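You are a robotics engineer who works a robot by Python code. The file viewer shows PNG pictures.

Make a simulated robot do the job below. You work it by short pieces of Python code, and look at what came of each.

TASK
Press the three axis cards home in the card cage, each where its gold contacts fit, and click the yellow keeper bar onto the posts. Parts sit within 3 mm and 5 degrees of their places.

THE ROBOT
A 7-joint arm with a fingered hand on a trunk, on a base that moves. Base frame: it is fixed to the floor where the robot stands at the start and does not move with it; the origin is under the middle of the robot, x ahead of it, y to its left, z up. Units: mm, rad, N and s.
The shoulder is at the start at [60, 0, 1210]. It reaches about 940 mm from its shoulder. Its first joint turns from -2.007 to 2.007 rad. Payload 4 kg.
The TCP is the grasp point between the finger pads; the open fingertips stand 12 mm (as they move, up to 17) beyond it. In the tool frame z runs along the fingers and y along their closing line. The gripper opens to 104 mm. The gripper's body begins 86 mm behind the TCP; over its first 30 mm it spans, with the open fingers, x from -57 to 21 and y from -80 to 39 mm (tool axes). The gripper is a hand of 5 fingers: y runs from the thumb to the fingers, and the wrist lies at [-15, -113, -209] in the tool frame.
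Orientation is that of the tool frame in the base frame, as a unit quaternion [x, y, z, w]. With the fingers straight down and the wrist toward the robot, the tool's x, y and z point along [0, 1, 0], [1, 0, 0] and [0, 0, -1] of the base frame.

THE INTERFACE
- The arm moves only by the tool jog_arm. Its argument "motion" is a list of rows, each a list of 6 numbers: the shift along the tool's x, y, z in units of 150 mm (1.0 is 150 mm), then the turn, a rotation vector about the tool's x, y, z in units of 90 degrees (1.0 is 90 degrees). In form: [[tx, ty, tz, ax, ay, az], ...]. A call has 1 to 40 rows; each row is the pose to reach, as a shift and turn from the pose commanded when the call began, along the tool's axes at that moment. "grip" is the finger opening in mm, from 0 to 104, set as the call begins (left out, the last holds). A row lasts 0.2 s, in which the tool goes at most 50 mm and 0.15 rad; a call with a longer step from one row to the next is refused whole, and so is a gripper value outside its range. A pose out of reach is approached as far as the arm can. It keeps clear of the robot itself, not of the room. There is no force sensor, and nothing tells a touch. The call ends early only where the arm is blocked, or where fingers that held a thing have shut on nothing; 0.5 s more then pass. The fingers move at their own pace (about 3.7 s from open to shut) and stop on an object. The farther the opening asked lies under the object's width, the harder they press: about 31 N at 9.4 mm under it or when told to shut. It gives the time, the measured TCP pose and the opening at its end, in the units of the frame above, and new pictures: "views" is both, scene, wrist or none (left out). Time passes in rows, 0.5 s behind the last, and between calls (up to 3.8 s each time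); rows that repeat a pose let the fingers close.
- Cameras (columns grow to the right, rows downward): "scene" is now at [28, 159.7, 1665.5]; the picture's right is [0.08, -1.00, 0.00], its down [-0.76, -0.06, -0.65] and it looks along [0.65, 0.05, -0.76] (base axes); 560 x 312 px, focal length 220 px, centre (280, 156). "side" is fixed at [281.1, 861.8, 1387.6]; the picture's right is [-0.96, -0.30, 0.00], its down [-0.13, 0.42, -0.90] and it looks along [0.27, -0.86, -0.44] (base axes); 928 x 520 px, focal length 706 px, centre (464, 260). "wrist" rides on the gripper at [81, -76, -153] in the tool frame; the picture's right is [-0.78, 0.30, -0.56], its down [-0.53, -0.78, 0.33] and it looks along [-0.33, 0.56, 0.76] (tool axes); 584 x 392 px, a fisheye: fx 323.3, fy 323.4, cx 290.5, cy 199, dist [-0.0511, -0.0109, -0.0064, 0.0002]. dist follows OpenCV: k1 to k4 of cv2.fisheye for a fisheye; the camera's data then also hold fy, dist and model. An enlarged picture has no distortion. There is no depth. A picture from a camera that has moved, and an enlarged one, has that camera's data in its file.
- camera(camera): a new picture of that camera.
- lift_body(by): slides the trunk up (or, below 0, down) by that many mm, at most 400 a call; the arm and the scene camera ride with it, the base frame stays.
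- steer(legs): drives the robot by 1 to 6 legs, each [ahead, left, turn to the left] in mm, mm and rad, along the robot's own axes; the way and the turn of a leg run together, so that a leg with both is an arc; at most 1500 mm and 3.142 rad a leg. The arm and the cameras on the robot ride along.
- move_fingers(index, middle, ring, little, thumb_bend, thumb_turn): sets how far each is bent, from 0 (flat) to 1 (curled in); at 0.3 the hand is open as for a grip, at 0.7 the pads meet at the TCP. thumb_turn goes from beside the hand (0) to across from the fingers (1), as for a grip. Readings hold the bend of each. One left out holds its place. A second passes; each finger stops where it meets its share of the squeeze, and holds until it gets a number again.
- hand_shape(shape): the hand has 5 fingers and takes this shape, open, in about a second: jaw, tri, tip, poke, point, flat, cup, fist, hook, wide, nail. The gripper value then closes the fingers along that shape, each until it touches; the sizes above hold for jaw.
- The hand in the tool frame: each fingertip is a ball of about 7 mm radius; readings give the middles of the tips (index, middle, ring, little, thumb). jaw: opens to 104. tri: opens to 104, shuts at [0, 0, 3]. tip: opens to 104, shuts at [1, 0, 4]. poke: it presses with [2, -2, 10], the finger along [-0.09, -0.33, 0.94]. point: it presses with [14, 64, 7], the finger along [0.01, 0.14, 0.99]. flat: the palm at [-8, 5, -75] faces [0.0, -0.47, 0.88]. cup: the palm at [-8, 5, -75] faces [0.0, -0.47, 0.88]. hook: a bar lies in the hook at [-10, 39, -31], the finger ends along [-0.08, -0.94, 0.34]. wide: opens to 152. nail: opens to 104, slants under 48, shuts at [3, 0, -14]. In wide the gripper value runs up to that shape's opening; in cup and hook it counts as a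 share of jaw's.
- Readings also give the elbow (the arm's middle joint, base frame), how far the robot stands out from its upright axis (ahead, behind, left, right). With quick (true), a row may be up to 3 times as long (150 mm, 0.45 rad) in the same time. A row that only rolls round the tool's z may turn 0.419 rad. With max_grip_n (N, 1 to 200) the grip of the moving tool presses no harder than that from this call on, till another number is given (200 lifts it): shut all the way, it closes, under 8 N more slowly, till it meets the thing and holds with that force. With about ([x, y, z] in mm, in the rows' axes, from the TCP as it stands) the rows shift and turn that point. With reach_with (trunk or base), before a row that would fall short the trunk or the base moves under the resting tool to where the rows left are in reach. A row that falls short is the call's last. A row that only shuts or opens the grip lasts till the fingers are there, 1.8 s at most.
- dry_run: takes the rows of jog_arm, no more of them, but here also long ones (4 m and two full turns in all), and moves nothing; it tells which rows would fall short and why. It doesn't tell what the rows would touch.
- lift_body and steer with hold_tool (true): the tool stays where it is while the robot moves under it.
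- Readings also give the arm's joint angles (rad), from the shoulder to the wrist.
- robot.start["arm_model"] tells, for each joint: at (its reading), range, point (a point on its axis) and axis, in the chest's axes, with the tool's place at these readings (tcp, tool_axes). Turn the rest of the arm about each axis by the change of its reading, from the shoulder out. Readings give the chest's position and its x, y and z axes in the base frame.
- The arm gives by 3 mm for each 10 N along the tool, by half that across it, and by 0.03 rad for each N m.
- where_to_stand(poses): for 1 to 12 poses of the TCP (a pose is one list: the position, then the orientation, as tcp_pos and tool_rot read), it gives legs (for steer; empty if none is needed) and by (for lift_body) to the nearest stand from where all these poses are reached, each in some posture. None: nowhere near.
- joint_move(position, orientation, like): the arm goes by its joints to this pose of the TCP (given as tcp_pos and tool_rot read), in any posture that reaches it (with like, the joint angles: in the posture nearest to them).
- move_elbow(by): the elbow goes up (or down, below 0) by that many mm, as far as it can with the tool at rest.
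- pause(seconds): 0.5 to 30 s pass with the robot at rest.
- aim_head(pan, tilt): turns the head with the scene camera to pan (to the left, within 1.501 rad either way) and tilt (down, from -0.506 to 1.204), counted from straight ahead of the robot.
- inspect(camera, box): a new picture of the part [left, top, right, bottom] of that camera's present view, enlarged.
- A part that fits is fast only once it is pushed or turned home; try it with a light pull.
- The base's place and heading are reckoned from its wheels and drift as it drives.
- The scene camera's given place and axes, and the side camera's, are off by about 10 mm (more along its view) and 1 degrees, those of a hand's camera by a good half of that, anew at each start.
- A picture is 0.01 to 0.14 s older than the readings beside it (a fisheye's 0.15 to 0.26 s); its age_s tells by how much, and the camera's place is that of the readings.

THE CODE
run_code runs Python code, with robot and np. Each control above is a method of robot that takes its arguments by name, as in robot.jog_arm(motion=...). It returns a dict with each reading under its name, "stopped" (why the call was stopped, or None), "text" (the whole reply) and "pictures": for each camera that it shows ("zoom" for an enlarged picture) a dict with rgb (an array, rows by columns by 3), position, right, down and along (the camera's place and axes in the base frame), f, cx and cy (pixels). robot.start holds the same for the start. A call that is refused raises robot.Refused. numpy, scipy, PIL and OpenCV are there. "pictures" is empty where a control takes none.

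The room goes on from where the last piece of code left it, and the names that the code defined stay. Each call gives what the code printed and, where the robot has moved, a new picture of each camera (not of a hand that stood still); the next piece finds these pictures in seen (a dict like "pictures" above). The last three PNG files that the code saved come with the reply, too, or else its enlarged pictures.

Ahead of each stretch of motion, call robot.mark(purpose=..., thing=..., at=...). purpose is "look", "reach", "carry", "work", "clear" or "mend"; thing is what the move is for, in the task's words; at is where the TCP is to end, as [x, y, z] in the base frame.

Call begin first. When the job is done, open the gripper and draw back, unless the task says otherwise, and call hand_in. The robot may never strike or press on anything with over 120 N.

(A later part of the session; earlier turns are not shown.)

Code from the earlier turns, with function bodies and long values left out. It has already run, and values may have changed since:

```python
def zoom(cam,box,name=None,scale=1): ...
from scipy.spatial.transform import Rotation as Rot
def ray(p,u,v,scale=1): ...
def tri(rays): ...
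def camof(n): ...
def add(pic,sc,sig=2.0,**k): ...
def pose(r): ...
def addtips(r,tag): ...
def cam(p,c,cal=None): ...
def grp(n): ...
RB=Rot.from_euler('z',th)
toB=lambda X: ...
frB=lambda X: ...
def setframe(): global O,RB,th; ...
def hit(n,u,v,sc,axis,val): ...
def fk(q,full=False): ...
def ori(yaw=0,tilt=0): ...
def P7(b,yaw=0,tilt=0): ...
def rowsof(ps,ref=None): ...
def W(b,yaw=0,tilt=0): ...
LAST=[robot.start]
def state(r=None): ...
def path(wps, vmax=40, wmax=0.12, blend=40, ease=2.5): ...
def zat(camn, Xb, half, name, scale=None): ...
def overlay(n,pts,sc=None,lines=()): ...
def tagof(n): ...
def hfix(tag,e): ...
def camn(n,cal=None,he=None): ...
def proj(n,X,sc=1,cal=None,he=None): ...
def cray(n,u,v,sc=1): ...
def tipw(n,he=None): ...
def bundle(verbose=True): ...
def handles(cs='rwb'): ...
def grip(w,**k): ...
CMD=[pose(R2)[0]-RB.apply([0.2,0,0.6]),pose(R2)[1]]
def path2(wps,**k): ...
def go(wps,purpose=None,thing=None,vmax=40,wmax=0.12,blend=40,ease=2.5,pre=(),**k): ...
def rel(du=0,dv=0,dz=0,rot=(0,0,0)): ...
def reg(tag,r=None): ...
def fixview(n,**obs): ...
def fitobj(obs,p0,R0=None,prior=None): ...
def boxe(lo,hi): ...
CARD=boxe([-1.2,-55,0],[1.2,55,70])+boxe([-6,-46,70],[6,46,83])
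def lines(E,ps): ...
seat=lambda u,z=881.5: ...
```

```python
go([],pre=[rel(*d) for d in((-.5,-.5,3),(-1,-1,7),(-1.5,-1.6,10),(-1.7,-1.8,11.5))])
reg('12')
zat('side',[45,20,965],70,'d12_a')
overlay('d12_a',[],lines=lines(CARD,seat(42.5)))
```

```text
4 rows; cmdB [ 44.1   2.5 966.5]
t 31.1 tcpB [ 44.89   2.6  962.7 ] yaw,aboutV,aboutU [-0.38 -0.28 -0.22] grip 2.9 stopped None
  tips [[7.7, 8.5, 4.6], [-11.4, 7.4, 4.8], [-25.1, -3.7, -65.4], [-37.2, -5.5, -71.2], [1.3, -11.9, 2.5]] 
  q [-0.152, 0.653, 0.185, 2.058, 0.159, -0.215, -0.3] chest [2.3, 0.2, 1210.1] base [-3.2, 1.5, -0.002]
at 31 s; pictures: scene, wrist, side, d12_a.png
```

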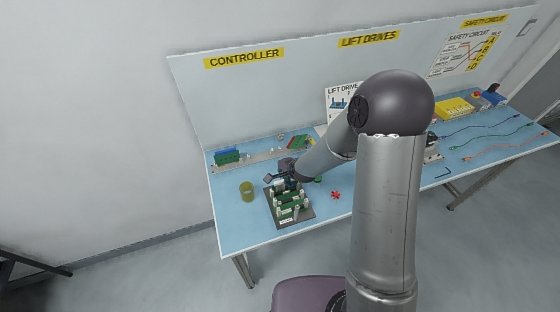

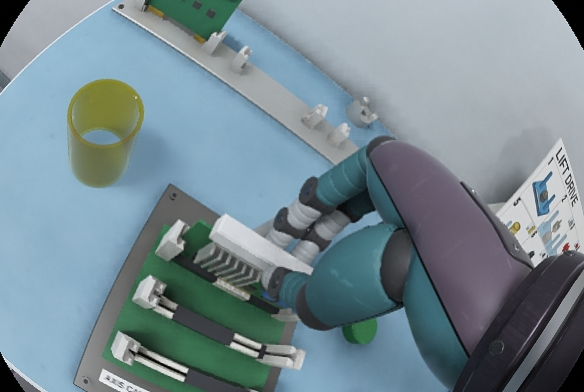

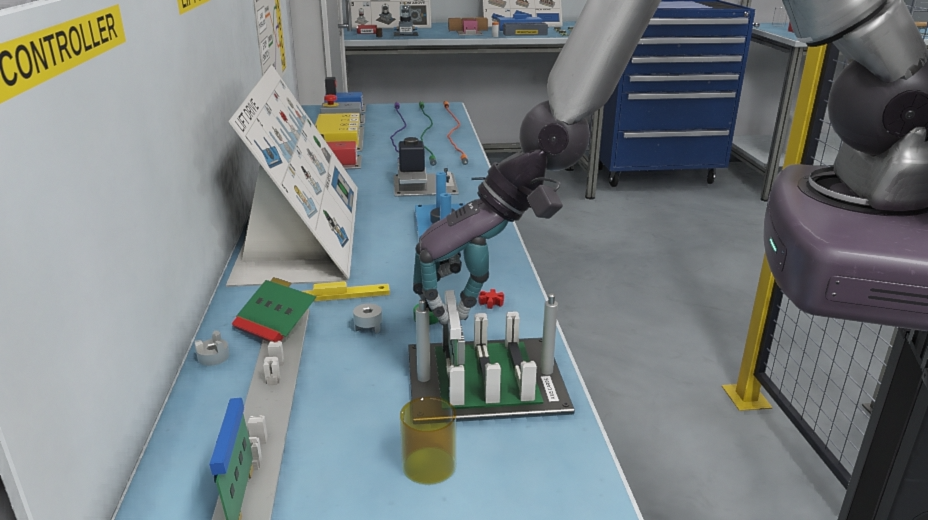

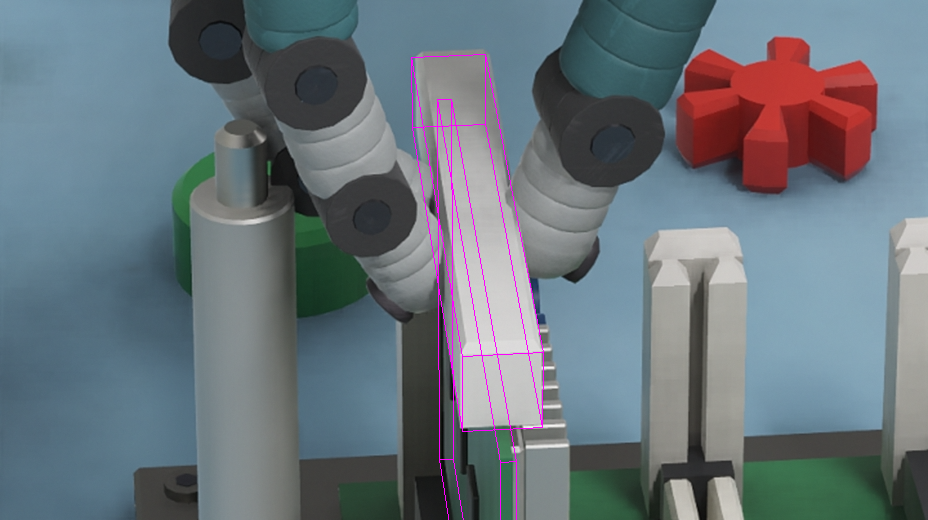

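```python
zat('side',[280,-160,880],105,'d12_r');zat('scene',[280,-165,885],130,'s12_r');zat('wrist',[290,-130,880],90,'w12_r')
```

```text
at 31 s; pictures: d12_r.png, s12_r.png, w12_r.png
```

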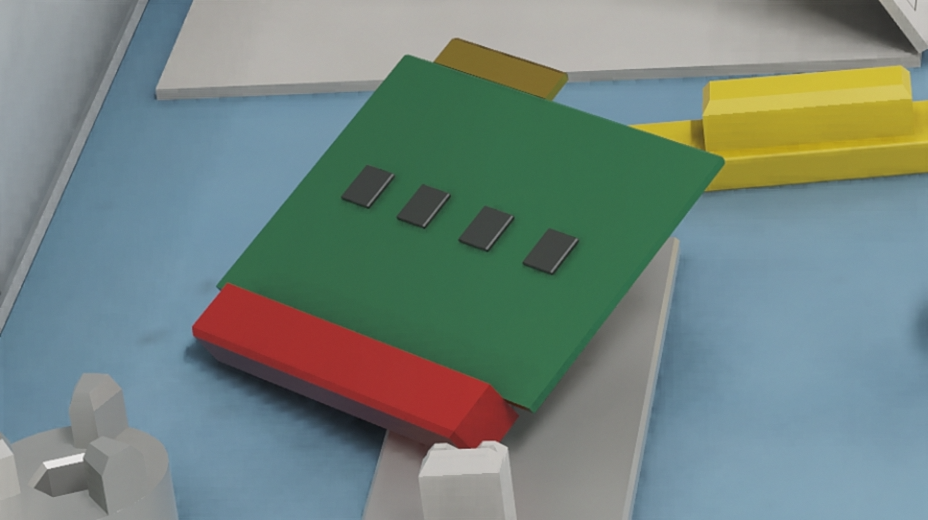

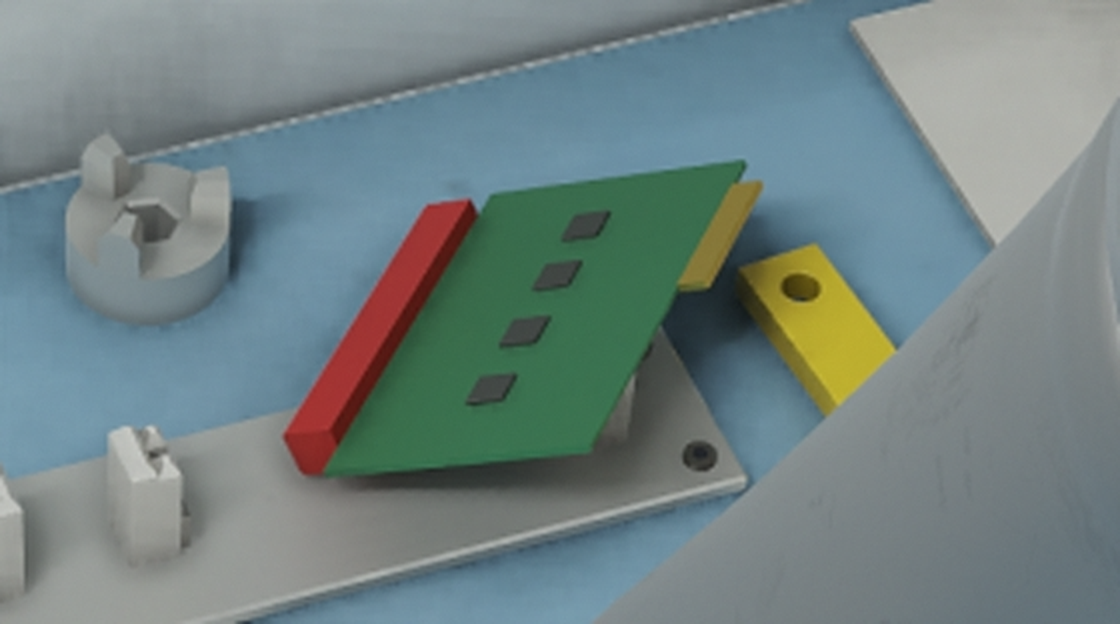

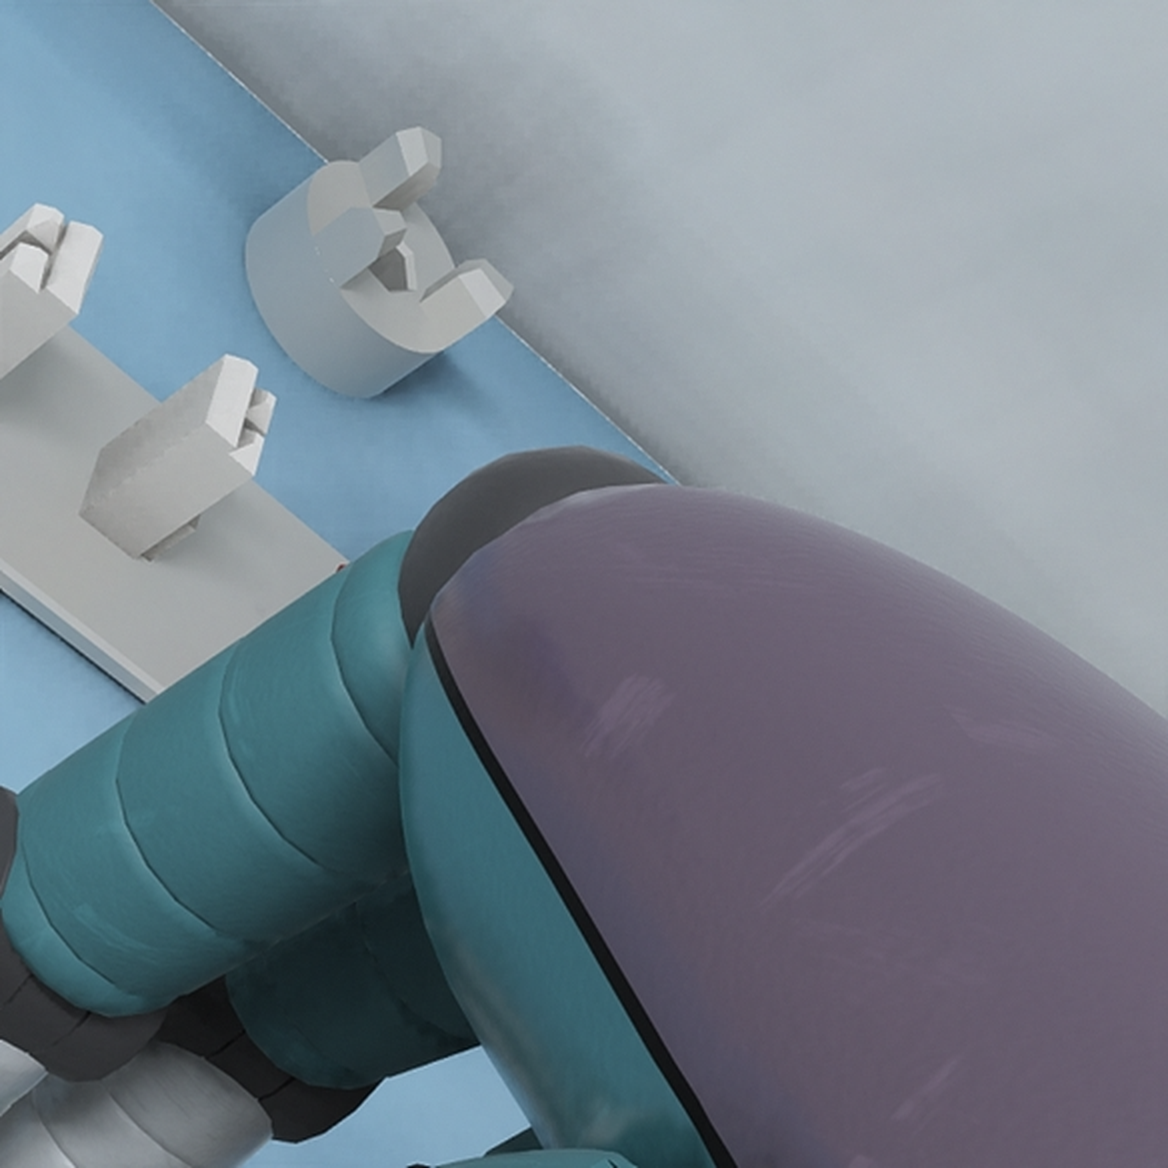

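```python
fixview('s12_r',rscrN=(700,454),holeF=(800,287))
R0=Rot.from_euler('z',-130,degrees=True)*Rot.from_euler('y',-115,degrees=True)
rp=fitobj([('d12_r',[1.2,55,0],(406,55)),('d12_r',[1.2,-55,0],(722,157)),('d12_r',[1.2,-55,70],(533,407)),('d12_r',[1.2,55,70],(217,286)),('d12_r',[6,46,70],(229,283)),('d12_r',[6,-46,70],(488,383)),('d12_r',[6,46,83],(193,326)),('d12_r',[6,-46,83],(453,430)),
('s12_r',[1.2,55,0],(745,160)),('s12_r',[1.2,-55,0],(589,449)),('s12_r',[1.2,-55,70],(323,470)),('s12_r',[1.2,55,70],(491,195)),('s12_r',[6,46,70],(470,200)),('s12_r',[6,46,83],(428,205)),('s12_r',[6,-46,70],(331,431)),('s12_r',[6,-46,83],(286,435))],[280,-200,900],R0)
print(rp[1].as_matrix().T)
cw=lambda m,ps=None:(ps or rp)[0]+(ps or rp)[1].apply(m)
for m in([0,55,0],[0,-55,0],[0,55,70],[0,-55,70],[0,46,77],[0,-46,77],[-6,46,84],[-6,-46,84],[0,0,77]):print(m,cw(m))
print('hub',toB(tri([cray('d7_a',268,247),cray('s12_r',150,218,2)])[0]),'guide',toB(tri([cray('d12_r',463,448),cray('s12_r',132,445,2)])[0]))
for n in('d12_r','s12_r'):overlay(n,[],lines=lines(CARD,rp))
```

```text
shift s12_r [[ 0.06 -0.83]
 [-0.05 -0.79]]
pos [ 258.01 -180.2   908.05] rot(u,v,z) [ 0.69  5.92 -2.85] res [1.5 1.7 3.2 1.5 1.2 2.9 2.3 1.6 1.9 2.7 0.9 0.5 1.5 2.2 0.8 3.1]
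[[ 0.38  0.3   0.88]
 [ 0.73 -0.68 -0.09]
 [ 0.57  0.67 -0.47]]
[0, 55, 0] [ 298.09 -217.57  903.37]
[0, -55, 0] [ 217.93 -142.82  912.74]
[0, 55, 70] [ 338.01 -170.6   870.19]
[0, -55, 70] [257.85 -95.86 879.56]
[0, 46, 77] [ 335.44 -159.79  867.64]
[0, -46, 77] [268.4  -97.28 875.47]
[-6, 46, 84] [ 337.16 -156.87  859.06]
[-6, -46, 84] [270.11 -94.36 866.9 ]
[0, 0, 77] [ 301.92 -128.53  871.55]
hub [353.04 -86.2  875.84] guide [264.35 -50.82 899.09]
at 31 s; pictures: d12_r.png, s12_r.png
```

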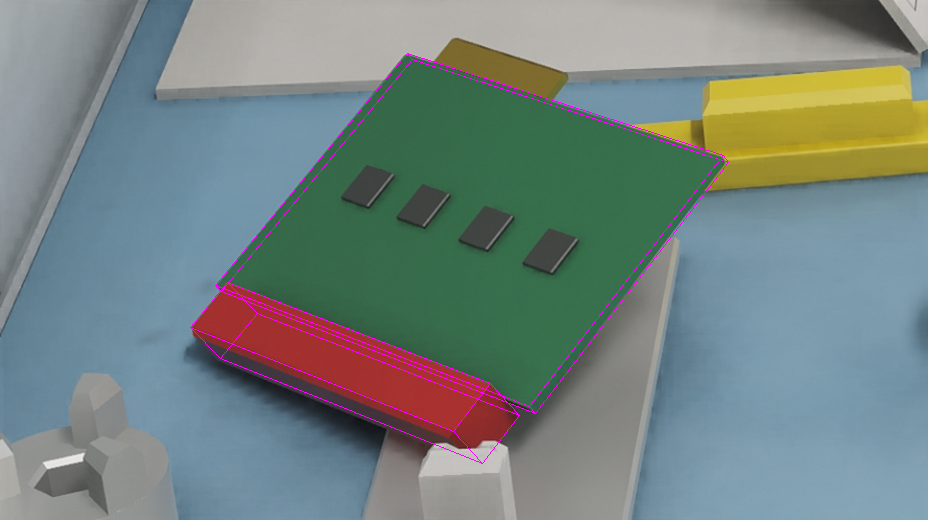

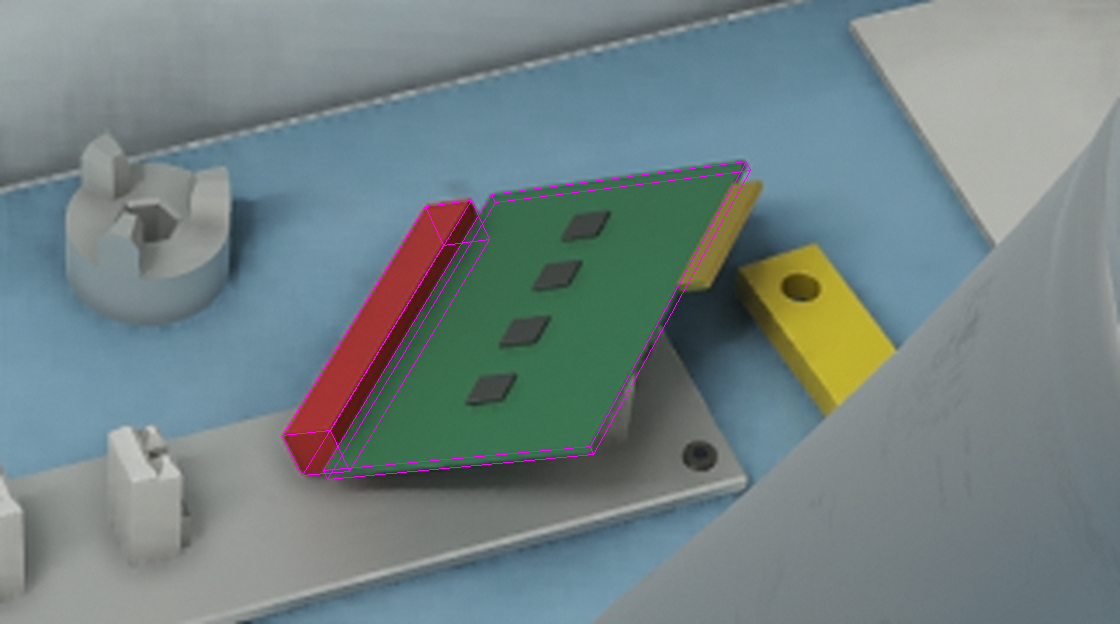

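```python
go([],'clear','white axis card',pre=[rel(-1,0,-2.5),rel(-2,0,-2.5),rel(-2.5,0,-2),rel(-3,0,0),rel(-3,0,8),rel(-3,0,24),rel(-3,0,40)],grip=21)
go([W([100,45,1030]),W([269,188,1020]),W([269,188,957.3])],'reach','blue axis card',grip=29,vmax=38,blend=35)
reg('13')
zat('side',[269,190,950],50,'d13_a');zat('wrist',[269,198,945],55,'w13_a')
for n in('d13_a','w13_a'):overlay(n,['T13','I13','M13','bNL','bFL','bNRb','bFR'])
```

```text
7 rows; cmdB [  41.1    2.5 1006.5]
t 33.1 tcpB [  39.49    2.93 1006.2 ] yaw,aboutV,aboutU [ 0.28 -0.16 -0.45] grip 19.9 stopped None
  tips [[7.2, 18.0, 3.9], [-9.0, 18.2, 4.5], [-24.9, -7.4, -55.9], [-35.2, -7.7, -61.9], [-0.1, -18.0, 2.3]] 
  q [-0.166, 0.522, 0.168, 2.075, 0.171, -0.099, -0.3] chest [0.8, 2.1, 1209.4] base [-3.3, 1.5, -0.002]
12 rows; cmdB [269.  188.  957.3]
t 36.0 tcpB [268.56 187.69 957.2 ] yaw,aboutV,aboutU [ 0.29 -0.32 -0.06] grip 26.6 stopped None
  tips [[8.2, 21.8, 4.4], [-9.3, 21.3, 3.8], [-24.9, -7.4, -55.9], [-35.2, -7.7, -61.9], [0.2, -22.2, 3.3]] 
  q [-0.845, 1.14, -0.389, 1.068, 0.36, 0.356, 0.086] chest [2.3, 1.7, 1208.8] base [-3.3, 1.4, -0.002]
at 36 s; pictures: scene, wrist, side, d13_a.png, w13_a.png
```

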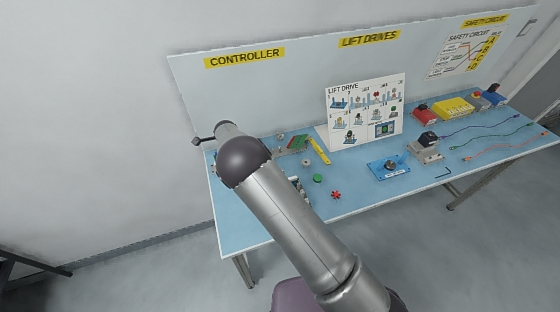

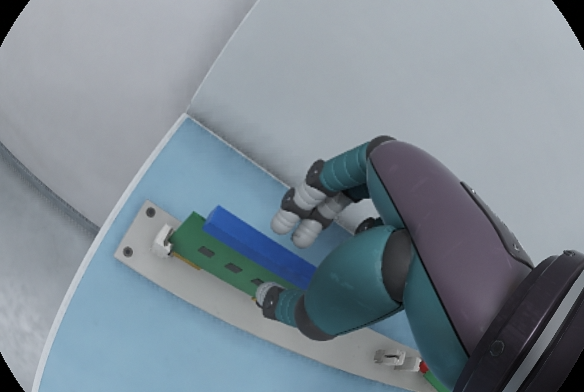

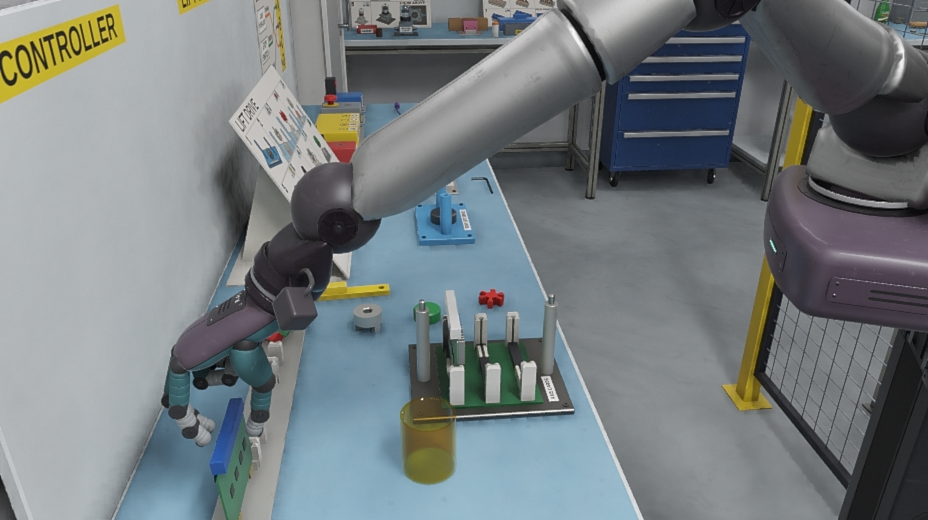

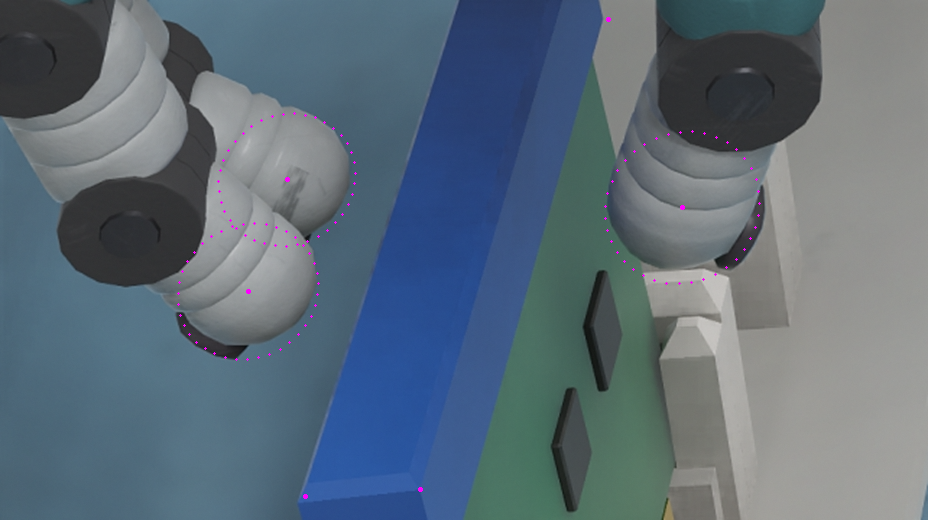

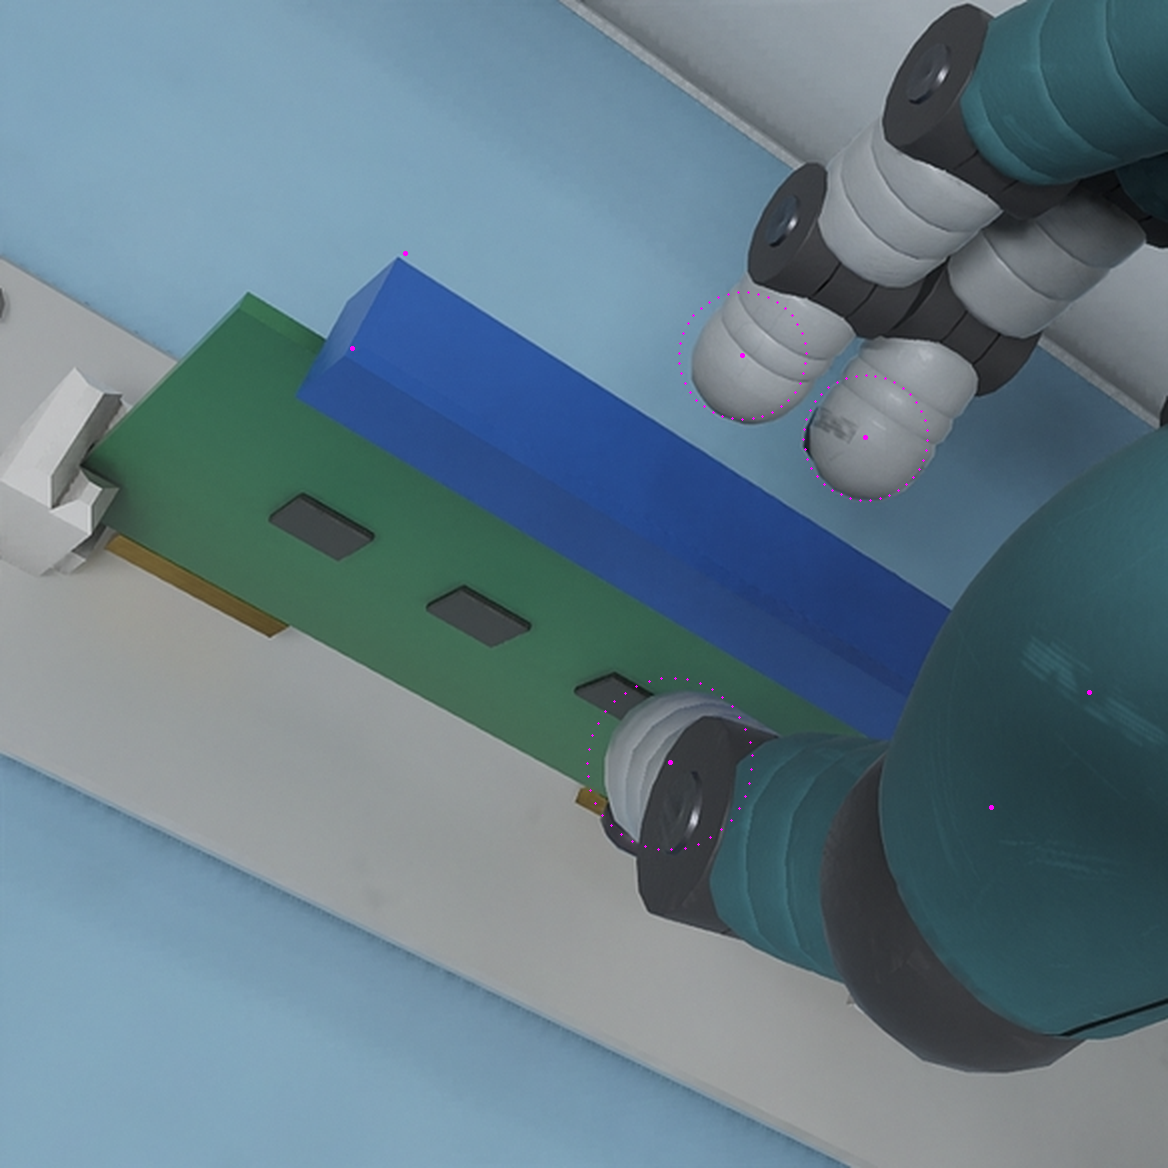

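```python
go([],pre=[rel(du=1.3,dz=-1.2)]*6,grip=0,max_grip_n=10)
if 4.5<LAST[0]['grip_width']<9:
    go([],'carry','blue axis card',pre=[rel(dz=z) for z in(2,5,9,13,17,21,25,29,32)])
reg('14')
zat('side',[269,190,970],110,'d14_a');zat('wrist',toB(LAST[0]['tcp_pos'])+[0,10,-12],60,'w14_a')
for sg in(-1,1):
    wp=[W([260,188,1040],0),W([190,150,1095],sg*50),W([70,50,1100],sg*140),W([0,2,1090],sg*180),W([0,2,1018],sg*180)]
    ps=path2(wp,vmax=24,wmax=0.115,blend=25,ease=3);print(len(ps))
    print(sg,robot.dry_run(motion=rowsof(ps[::2]+[W([0,2,1018],sg*180),W([0,2,950],sg*184)]))['text'])
```

```text
6 rows; cmdB [270.3 188.  956.1]
t 37.8 tcpB [270.23 187.52 955.9 ] yaw,aboutV,aboutU [ 0.29 -0.32 -0.06] grip 7.0 stopped None
  tips [[8.9, 11.8, 3.8], [-9.0, 11.7, 4.2], [-25.1, -6.9, -61.8], [-36.5, -7.0, -68.4], [0.4, -10.8, 2.8]] 
  q [-0.845, 1.147, -0.389, 1.059, 0.36, 0.358, 0.089] chest [2.3, 1.7, 1208.8] base [-3.3, 1.4, -0.002]
9 rows; cmdB [270.3 188.  988.1]
t 40.0 tcpB [269.99 188.5  987.2 ] yaw,aboutV,aboutU [ 0.29 -0.32 -0.06] grip 6.7 stopped None
  tips [[7.7, 11.6, 3.8], [-9.0, 11.7, 4.2], [-24.6, -4.4, -64.4], [-36.7, -5.9, -70.4], [0.4, -10.8, 2.8]] 
  q [-0.853, 1.091, -0.403, 1.066, 0.346, 0.407, 0.094] chest [2.3, 1.6, 1208.8] base [-3.3, 1.4, -0.002]
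35
-1 every row is in reach
fingertips at the last pose, as now bent (base frame): [[455.0, 139.0, 945.0], [450.0, 155.0, 945.0], [460.0, 176.0, 1014.0], [457.0, 187.0, 1019.0], [473.0, 154.0, 946.0]]
35
1 every row is in reach
fingertips at the last pose, as now bent (base frame): [[457.0, 138.0, 945.0], [449.0, 153.0, 945.0], [457.0, 175.0, 1014.0], [452.0, 186.0, 1019.0], [473.0, 155.0, 946.0]]
at 40 s; pictures: scene, wrist, side, d14_a.png, w14_a.png
```

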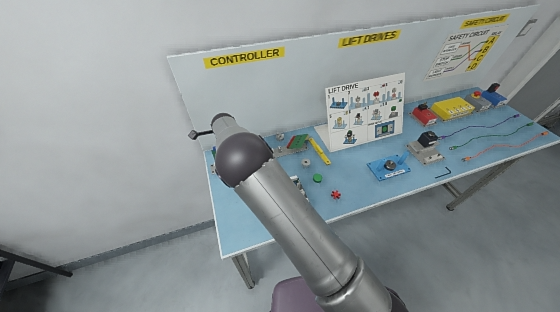

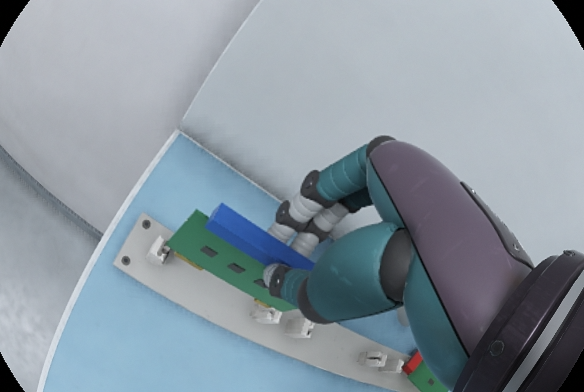

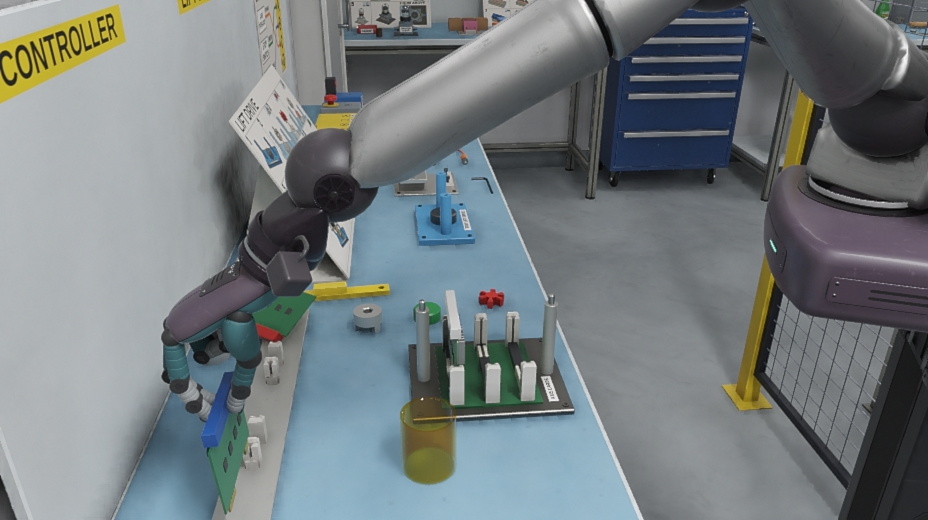

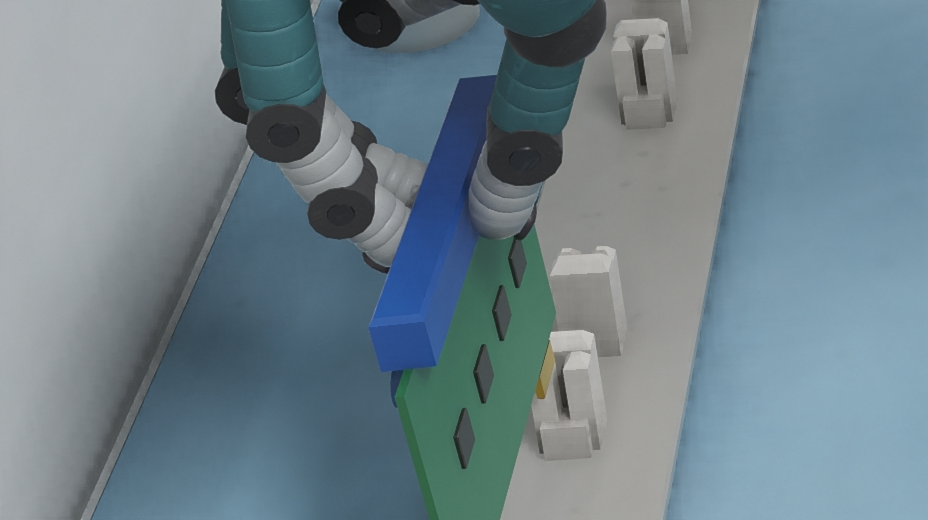

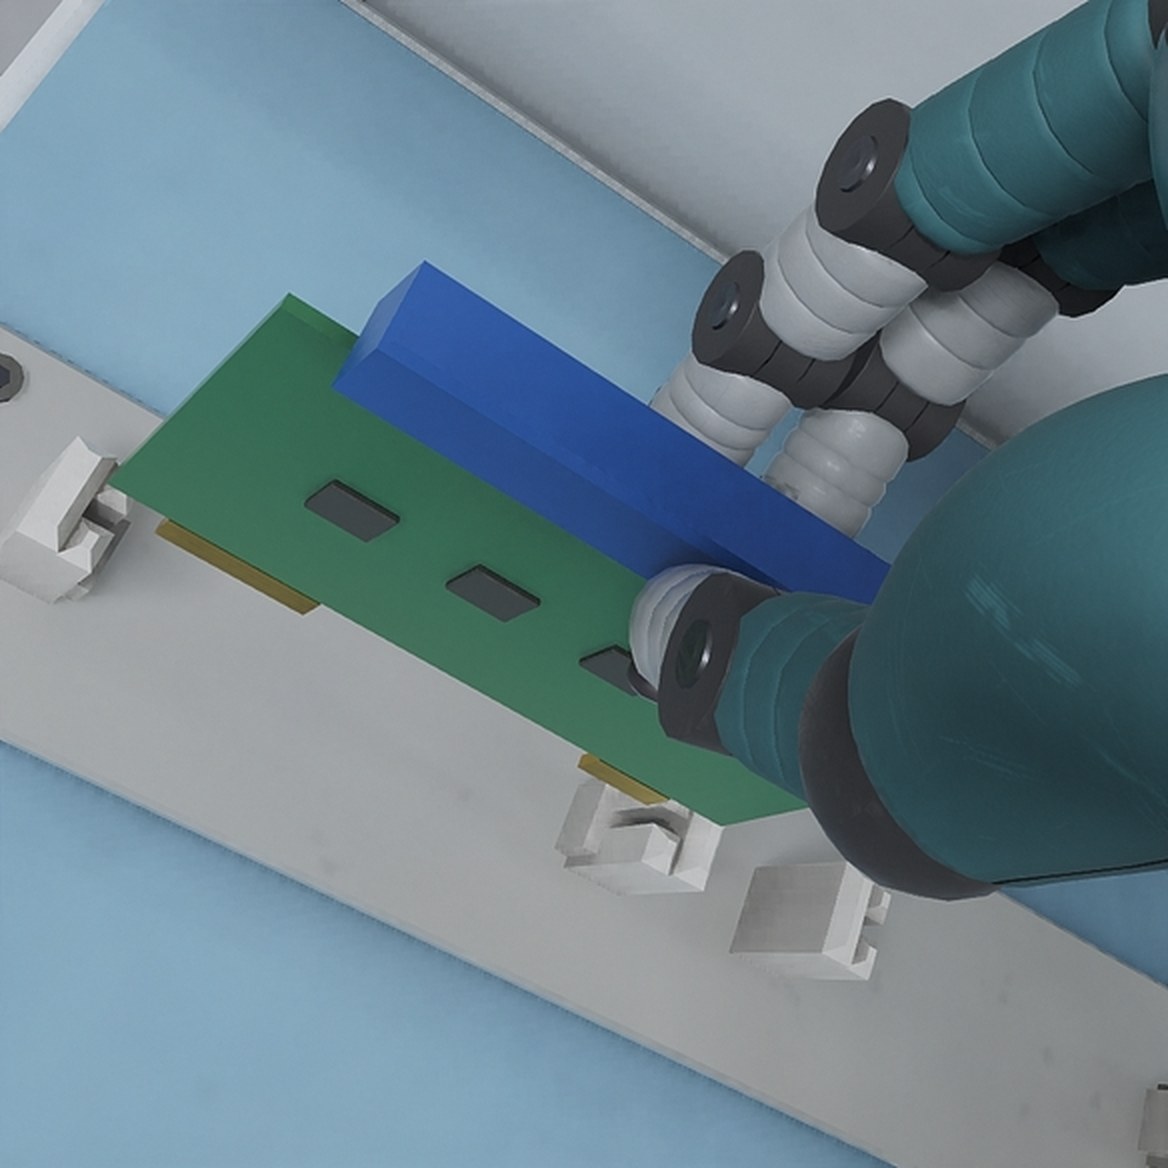

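```python
wp=[W([260,188,1040],0),W([190,150,1095],-50),W([70,50,1100],-140),W([0.8,2,1090],-180),W([0.8,2,1020],-180)]
go(wp,'carry','blue axis card',vmax=24,wmax=0.115,blend=25,ease=3)
reg('15')
zat('side',[0,0,965],130,'d15_a');zat('wrist',[0,-10,950],85,'w15_a');zat('scene',[0,0,955],120,'s15_a')
```

```text
35 rows; cmdB [   0.8    2.  1020. ]
t 47.5 tcpB [   0.82    1.62 1018.5 ] yaw,aboutV,aboutU [-179.97   -0.1     0.06] grip 7.7 stopped None
  tips [[9.0, 11.1, 4.4], [-9.0, 11.7, 4.2], [-24.6, -4.4, -64.4], [-36.7, -5.9, -70.4], [-0.4, -11.5, 3.4]] 
  q [-1.004, 1.197, -1.141, 1.37, 0.738, 1.796, 2.546] chest [2.1, 1.3, 1209.3] base [-3.3, 1.4, -0.002]
at 48 s; pictures: scene, wrist, side, d15_a.png, w15_a.png, s15_a.png
```

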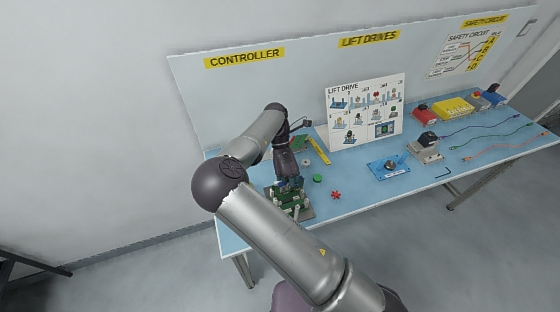

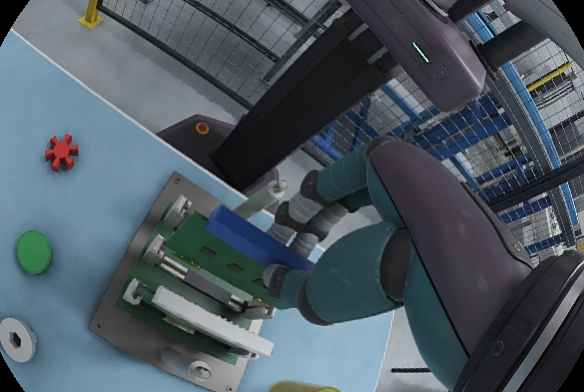

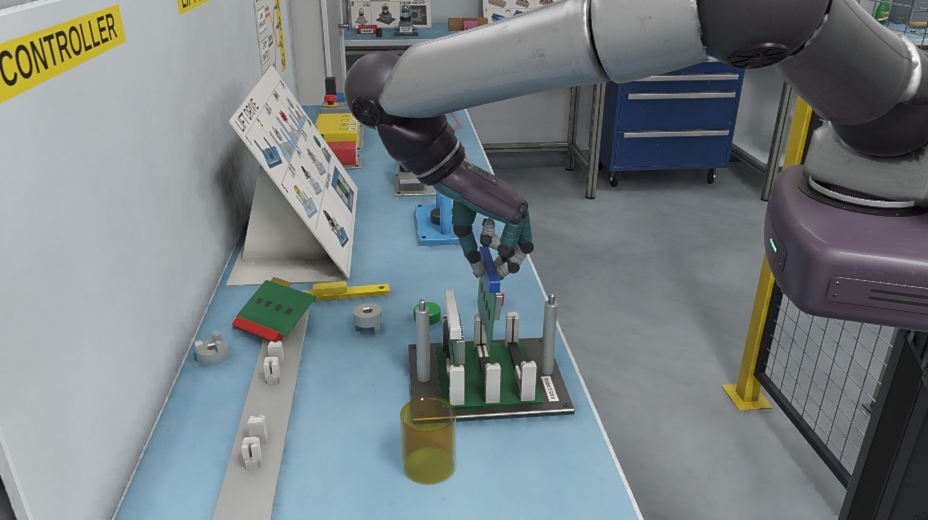

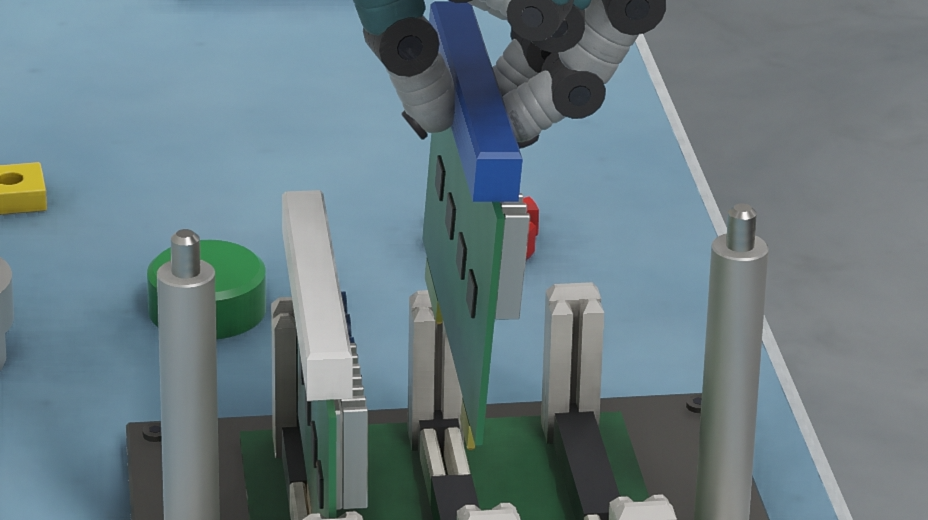

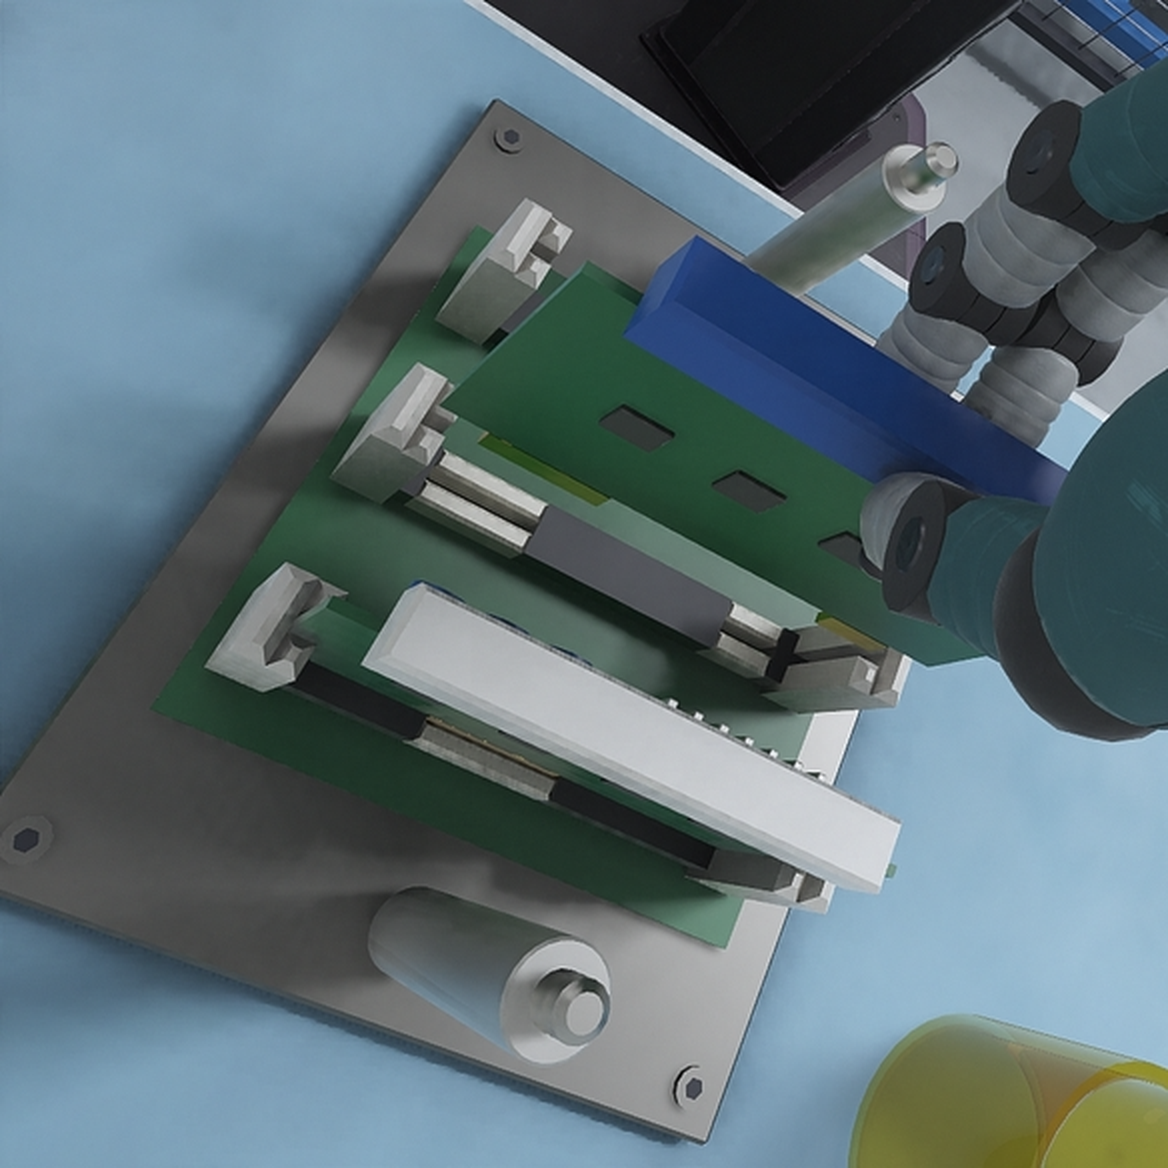

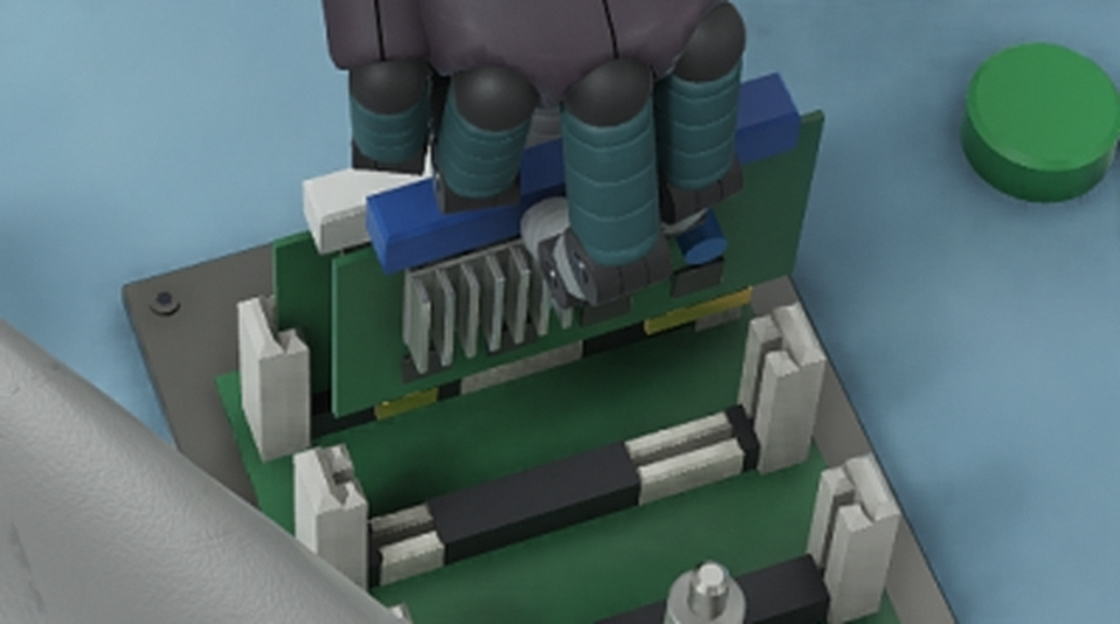

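```python
fixview('w15_a',scrNR=(511,136),pinN=(940,158),pinF=(583,1013),scrFR=(26,840),scrFL=(694,1088))
fixview('s15_a',scrFL=(164,299))
cp=fitobj([('d15_a',[-1.2,55,0],(483,445)),('d15_a',[-1.2,55,70],(504,218)),('d15_a',[-6,46,70],(519,201)),('d15_a',[6,46,70],(474,201)),('d15_a',[-6,46,83],(522,158)),('d15_a',[6,46,83],(476,159)),('d15_a',[1.2,-55,0],(423,244)),
('s15_a',[-1.2,55,0],(337,415)),('s15_a',[-1.2,55,70],(337,263)),('s15_a',[-1.2,-55,70],(824,116)),('s15_a',[-6,46,70],(386,273)),('s15_a',[-6,-46,70],(796,148)),('s15_a',[-1.2,-55,0],(791,274)),
('w15_a',[6,-46,70],(624,335)),('w15_a',[-6,-46,83],(696,235)),('w15_a',[-1.2,-55,70],(587,260)),('w15_a',[1.2,55,0],(929,667)),('w15_a',[1.2,-55,0],(439,406))],[0,0,940])
for n in('d15_a','w15_a'):overlay(n,[],lines=lines(CARD,cp))
for nm,a in {'gR_railN':[cray('d_c1',742,277),cray('s15_a',775,354,2)],'gR_railF':[cray('d_c1',680,282),cray('s15_a',762,321,2)],'gL_railN':[cray('d_c3',410,127),cray('s15_a',349,486,2)],'gL_railF':[cray('d_c3',360,130),cray('s15_a',337,449,2)]}.items():
    x,e=tri(a);print(nm,toB(x),e)
```

```text
hand err [-2.62 -0.69  2.16] [-0.21 -0.19 -0.03] res 4.596981369280229
shift s15_a [[1.46 1.33]]
pos [  3.43  -0.98 940.77] rot(u,v,z) [-0.84 -3.39  0.01] res [0.7 2.  0.2 0.5 1.6 2.5 5.2 2.7 3.4 0.7 3.6 2.1 2.  3.6 0.5 0.3 6.4 1.4]
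gR_railN [ -4.19 -50.92 920.94] [0.4, 0.4]
gR_railF [  5.14 -51.62 920.29] [0.2, 0.2]
gL_railN [ -4.06  52.75 919.54] [0.1, 0.1]
gL_railF [  5.56  52.41 919.44] [0.1, 0.1]
at 48 s; pictures: d15_a.png, w15_a.png
```

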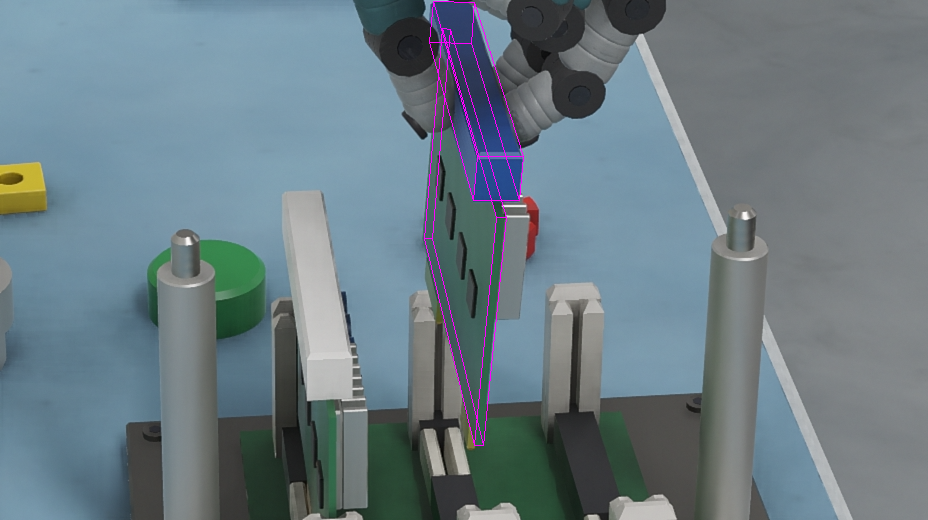

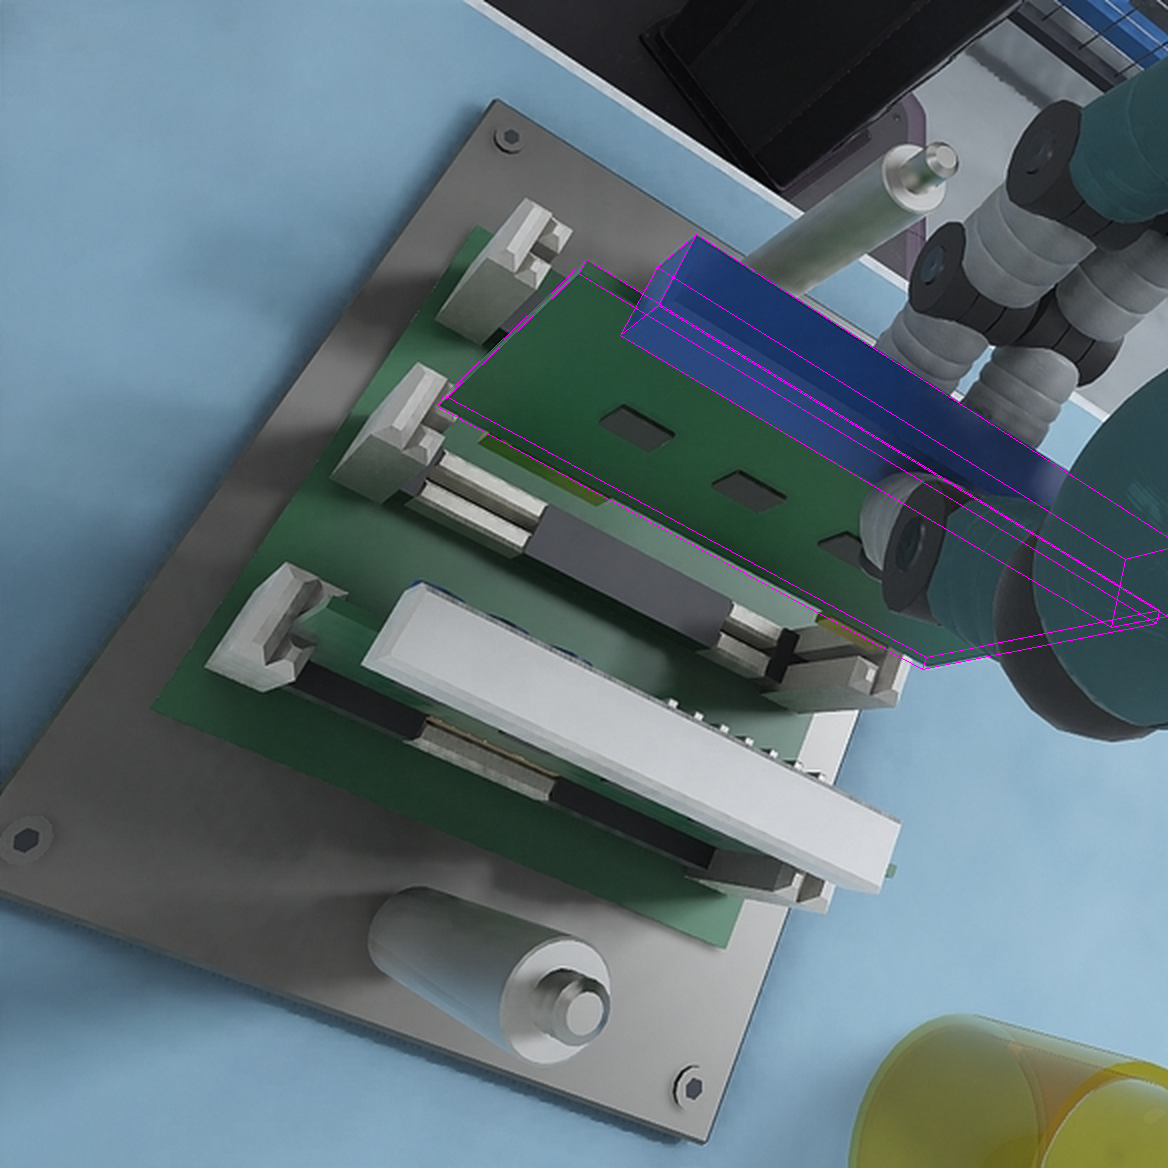

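```python
def tocard(cur,pos,R=None,frac=1.0,cmd=None):
    cmd=cmd or CMD;R=R or Rot.identity()
    dR=Rot.from_rotvec((R*cur[1].inv()).as_rotvec()*frac)
    return (frB(np.array(pos)+dR.apply(toB(cmd[0])-cur[0])),RB*dR*RB.inv()*cmd[1])
go([tocard(cp,[0.6,0.3,927],frac=0.9)],vmax=5,ease=1.2)
reg('16')
zat('side',[0,0,955],130,'d16_a');zat('scene',[0,0,945],120,'s16_a')
for n in('d16_a','s16_a'):overlay(n,['scrFL','pinN'],lines=lines(CARD,seat(0.6,927)))
```

```text
4 rows; cmdB [   2.19    2.24 1006.29]
t 48.7 tcpB [   1.72    2.22 1007.2 ] yaw,aboutV,aboutU [-179.89    2.64    0.86] grip 7.7 stopped None
  tips [[9.0, 11.1, 4.4], [-9.0, 11.7, 4.2], [-24.6, -4.4, -64.4], [-36.7, -5.9, -70.4], [-0.4, -11.5, 3.4]] 
  q [-0.969, 1.234, -1.112, 1.319, 0.738, 1.831, 2.555] chest [2.2, 1.3, 1209.3] base [-3.3, 1.4, -0.002]
at 49 s; pictures: scene, wrist, side, d16_a.png, s16_a.png
```

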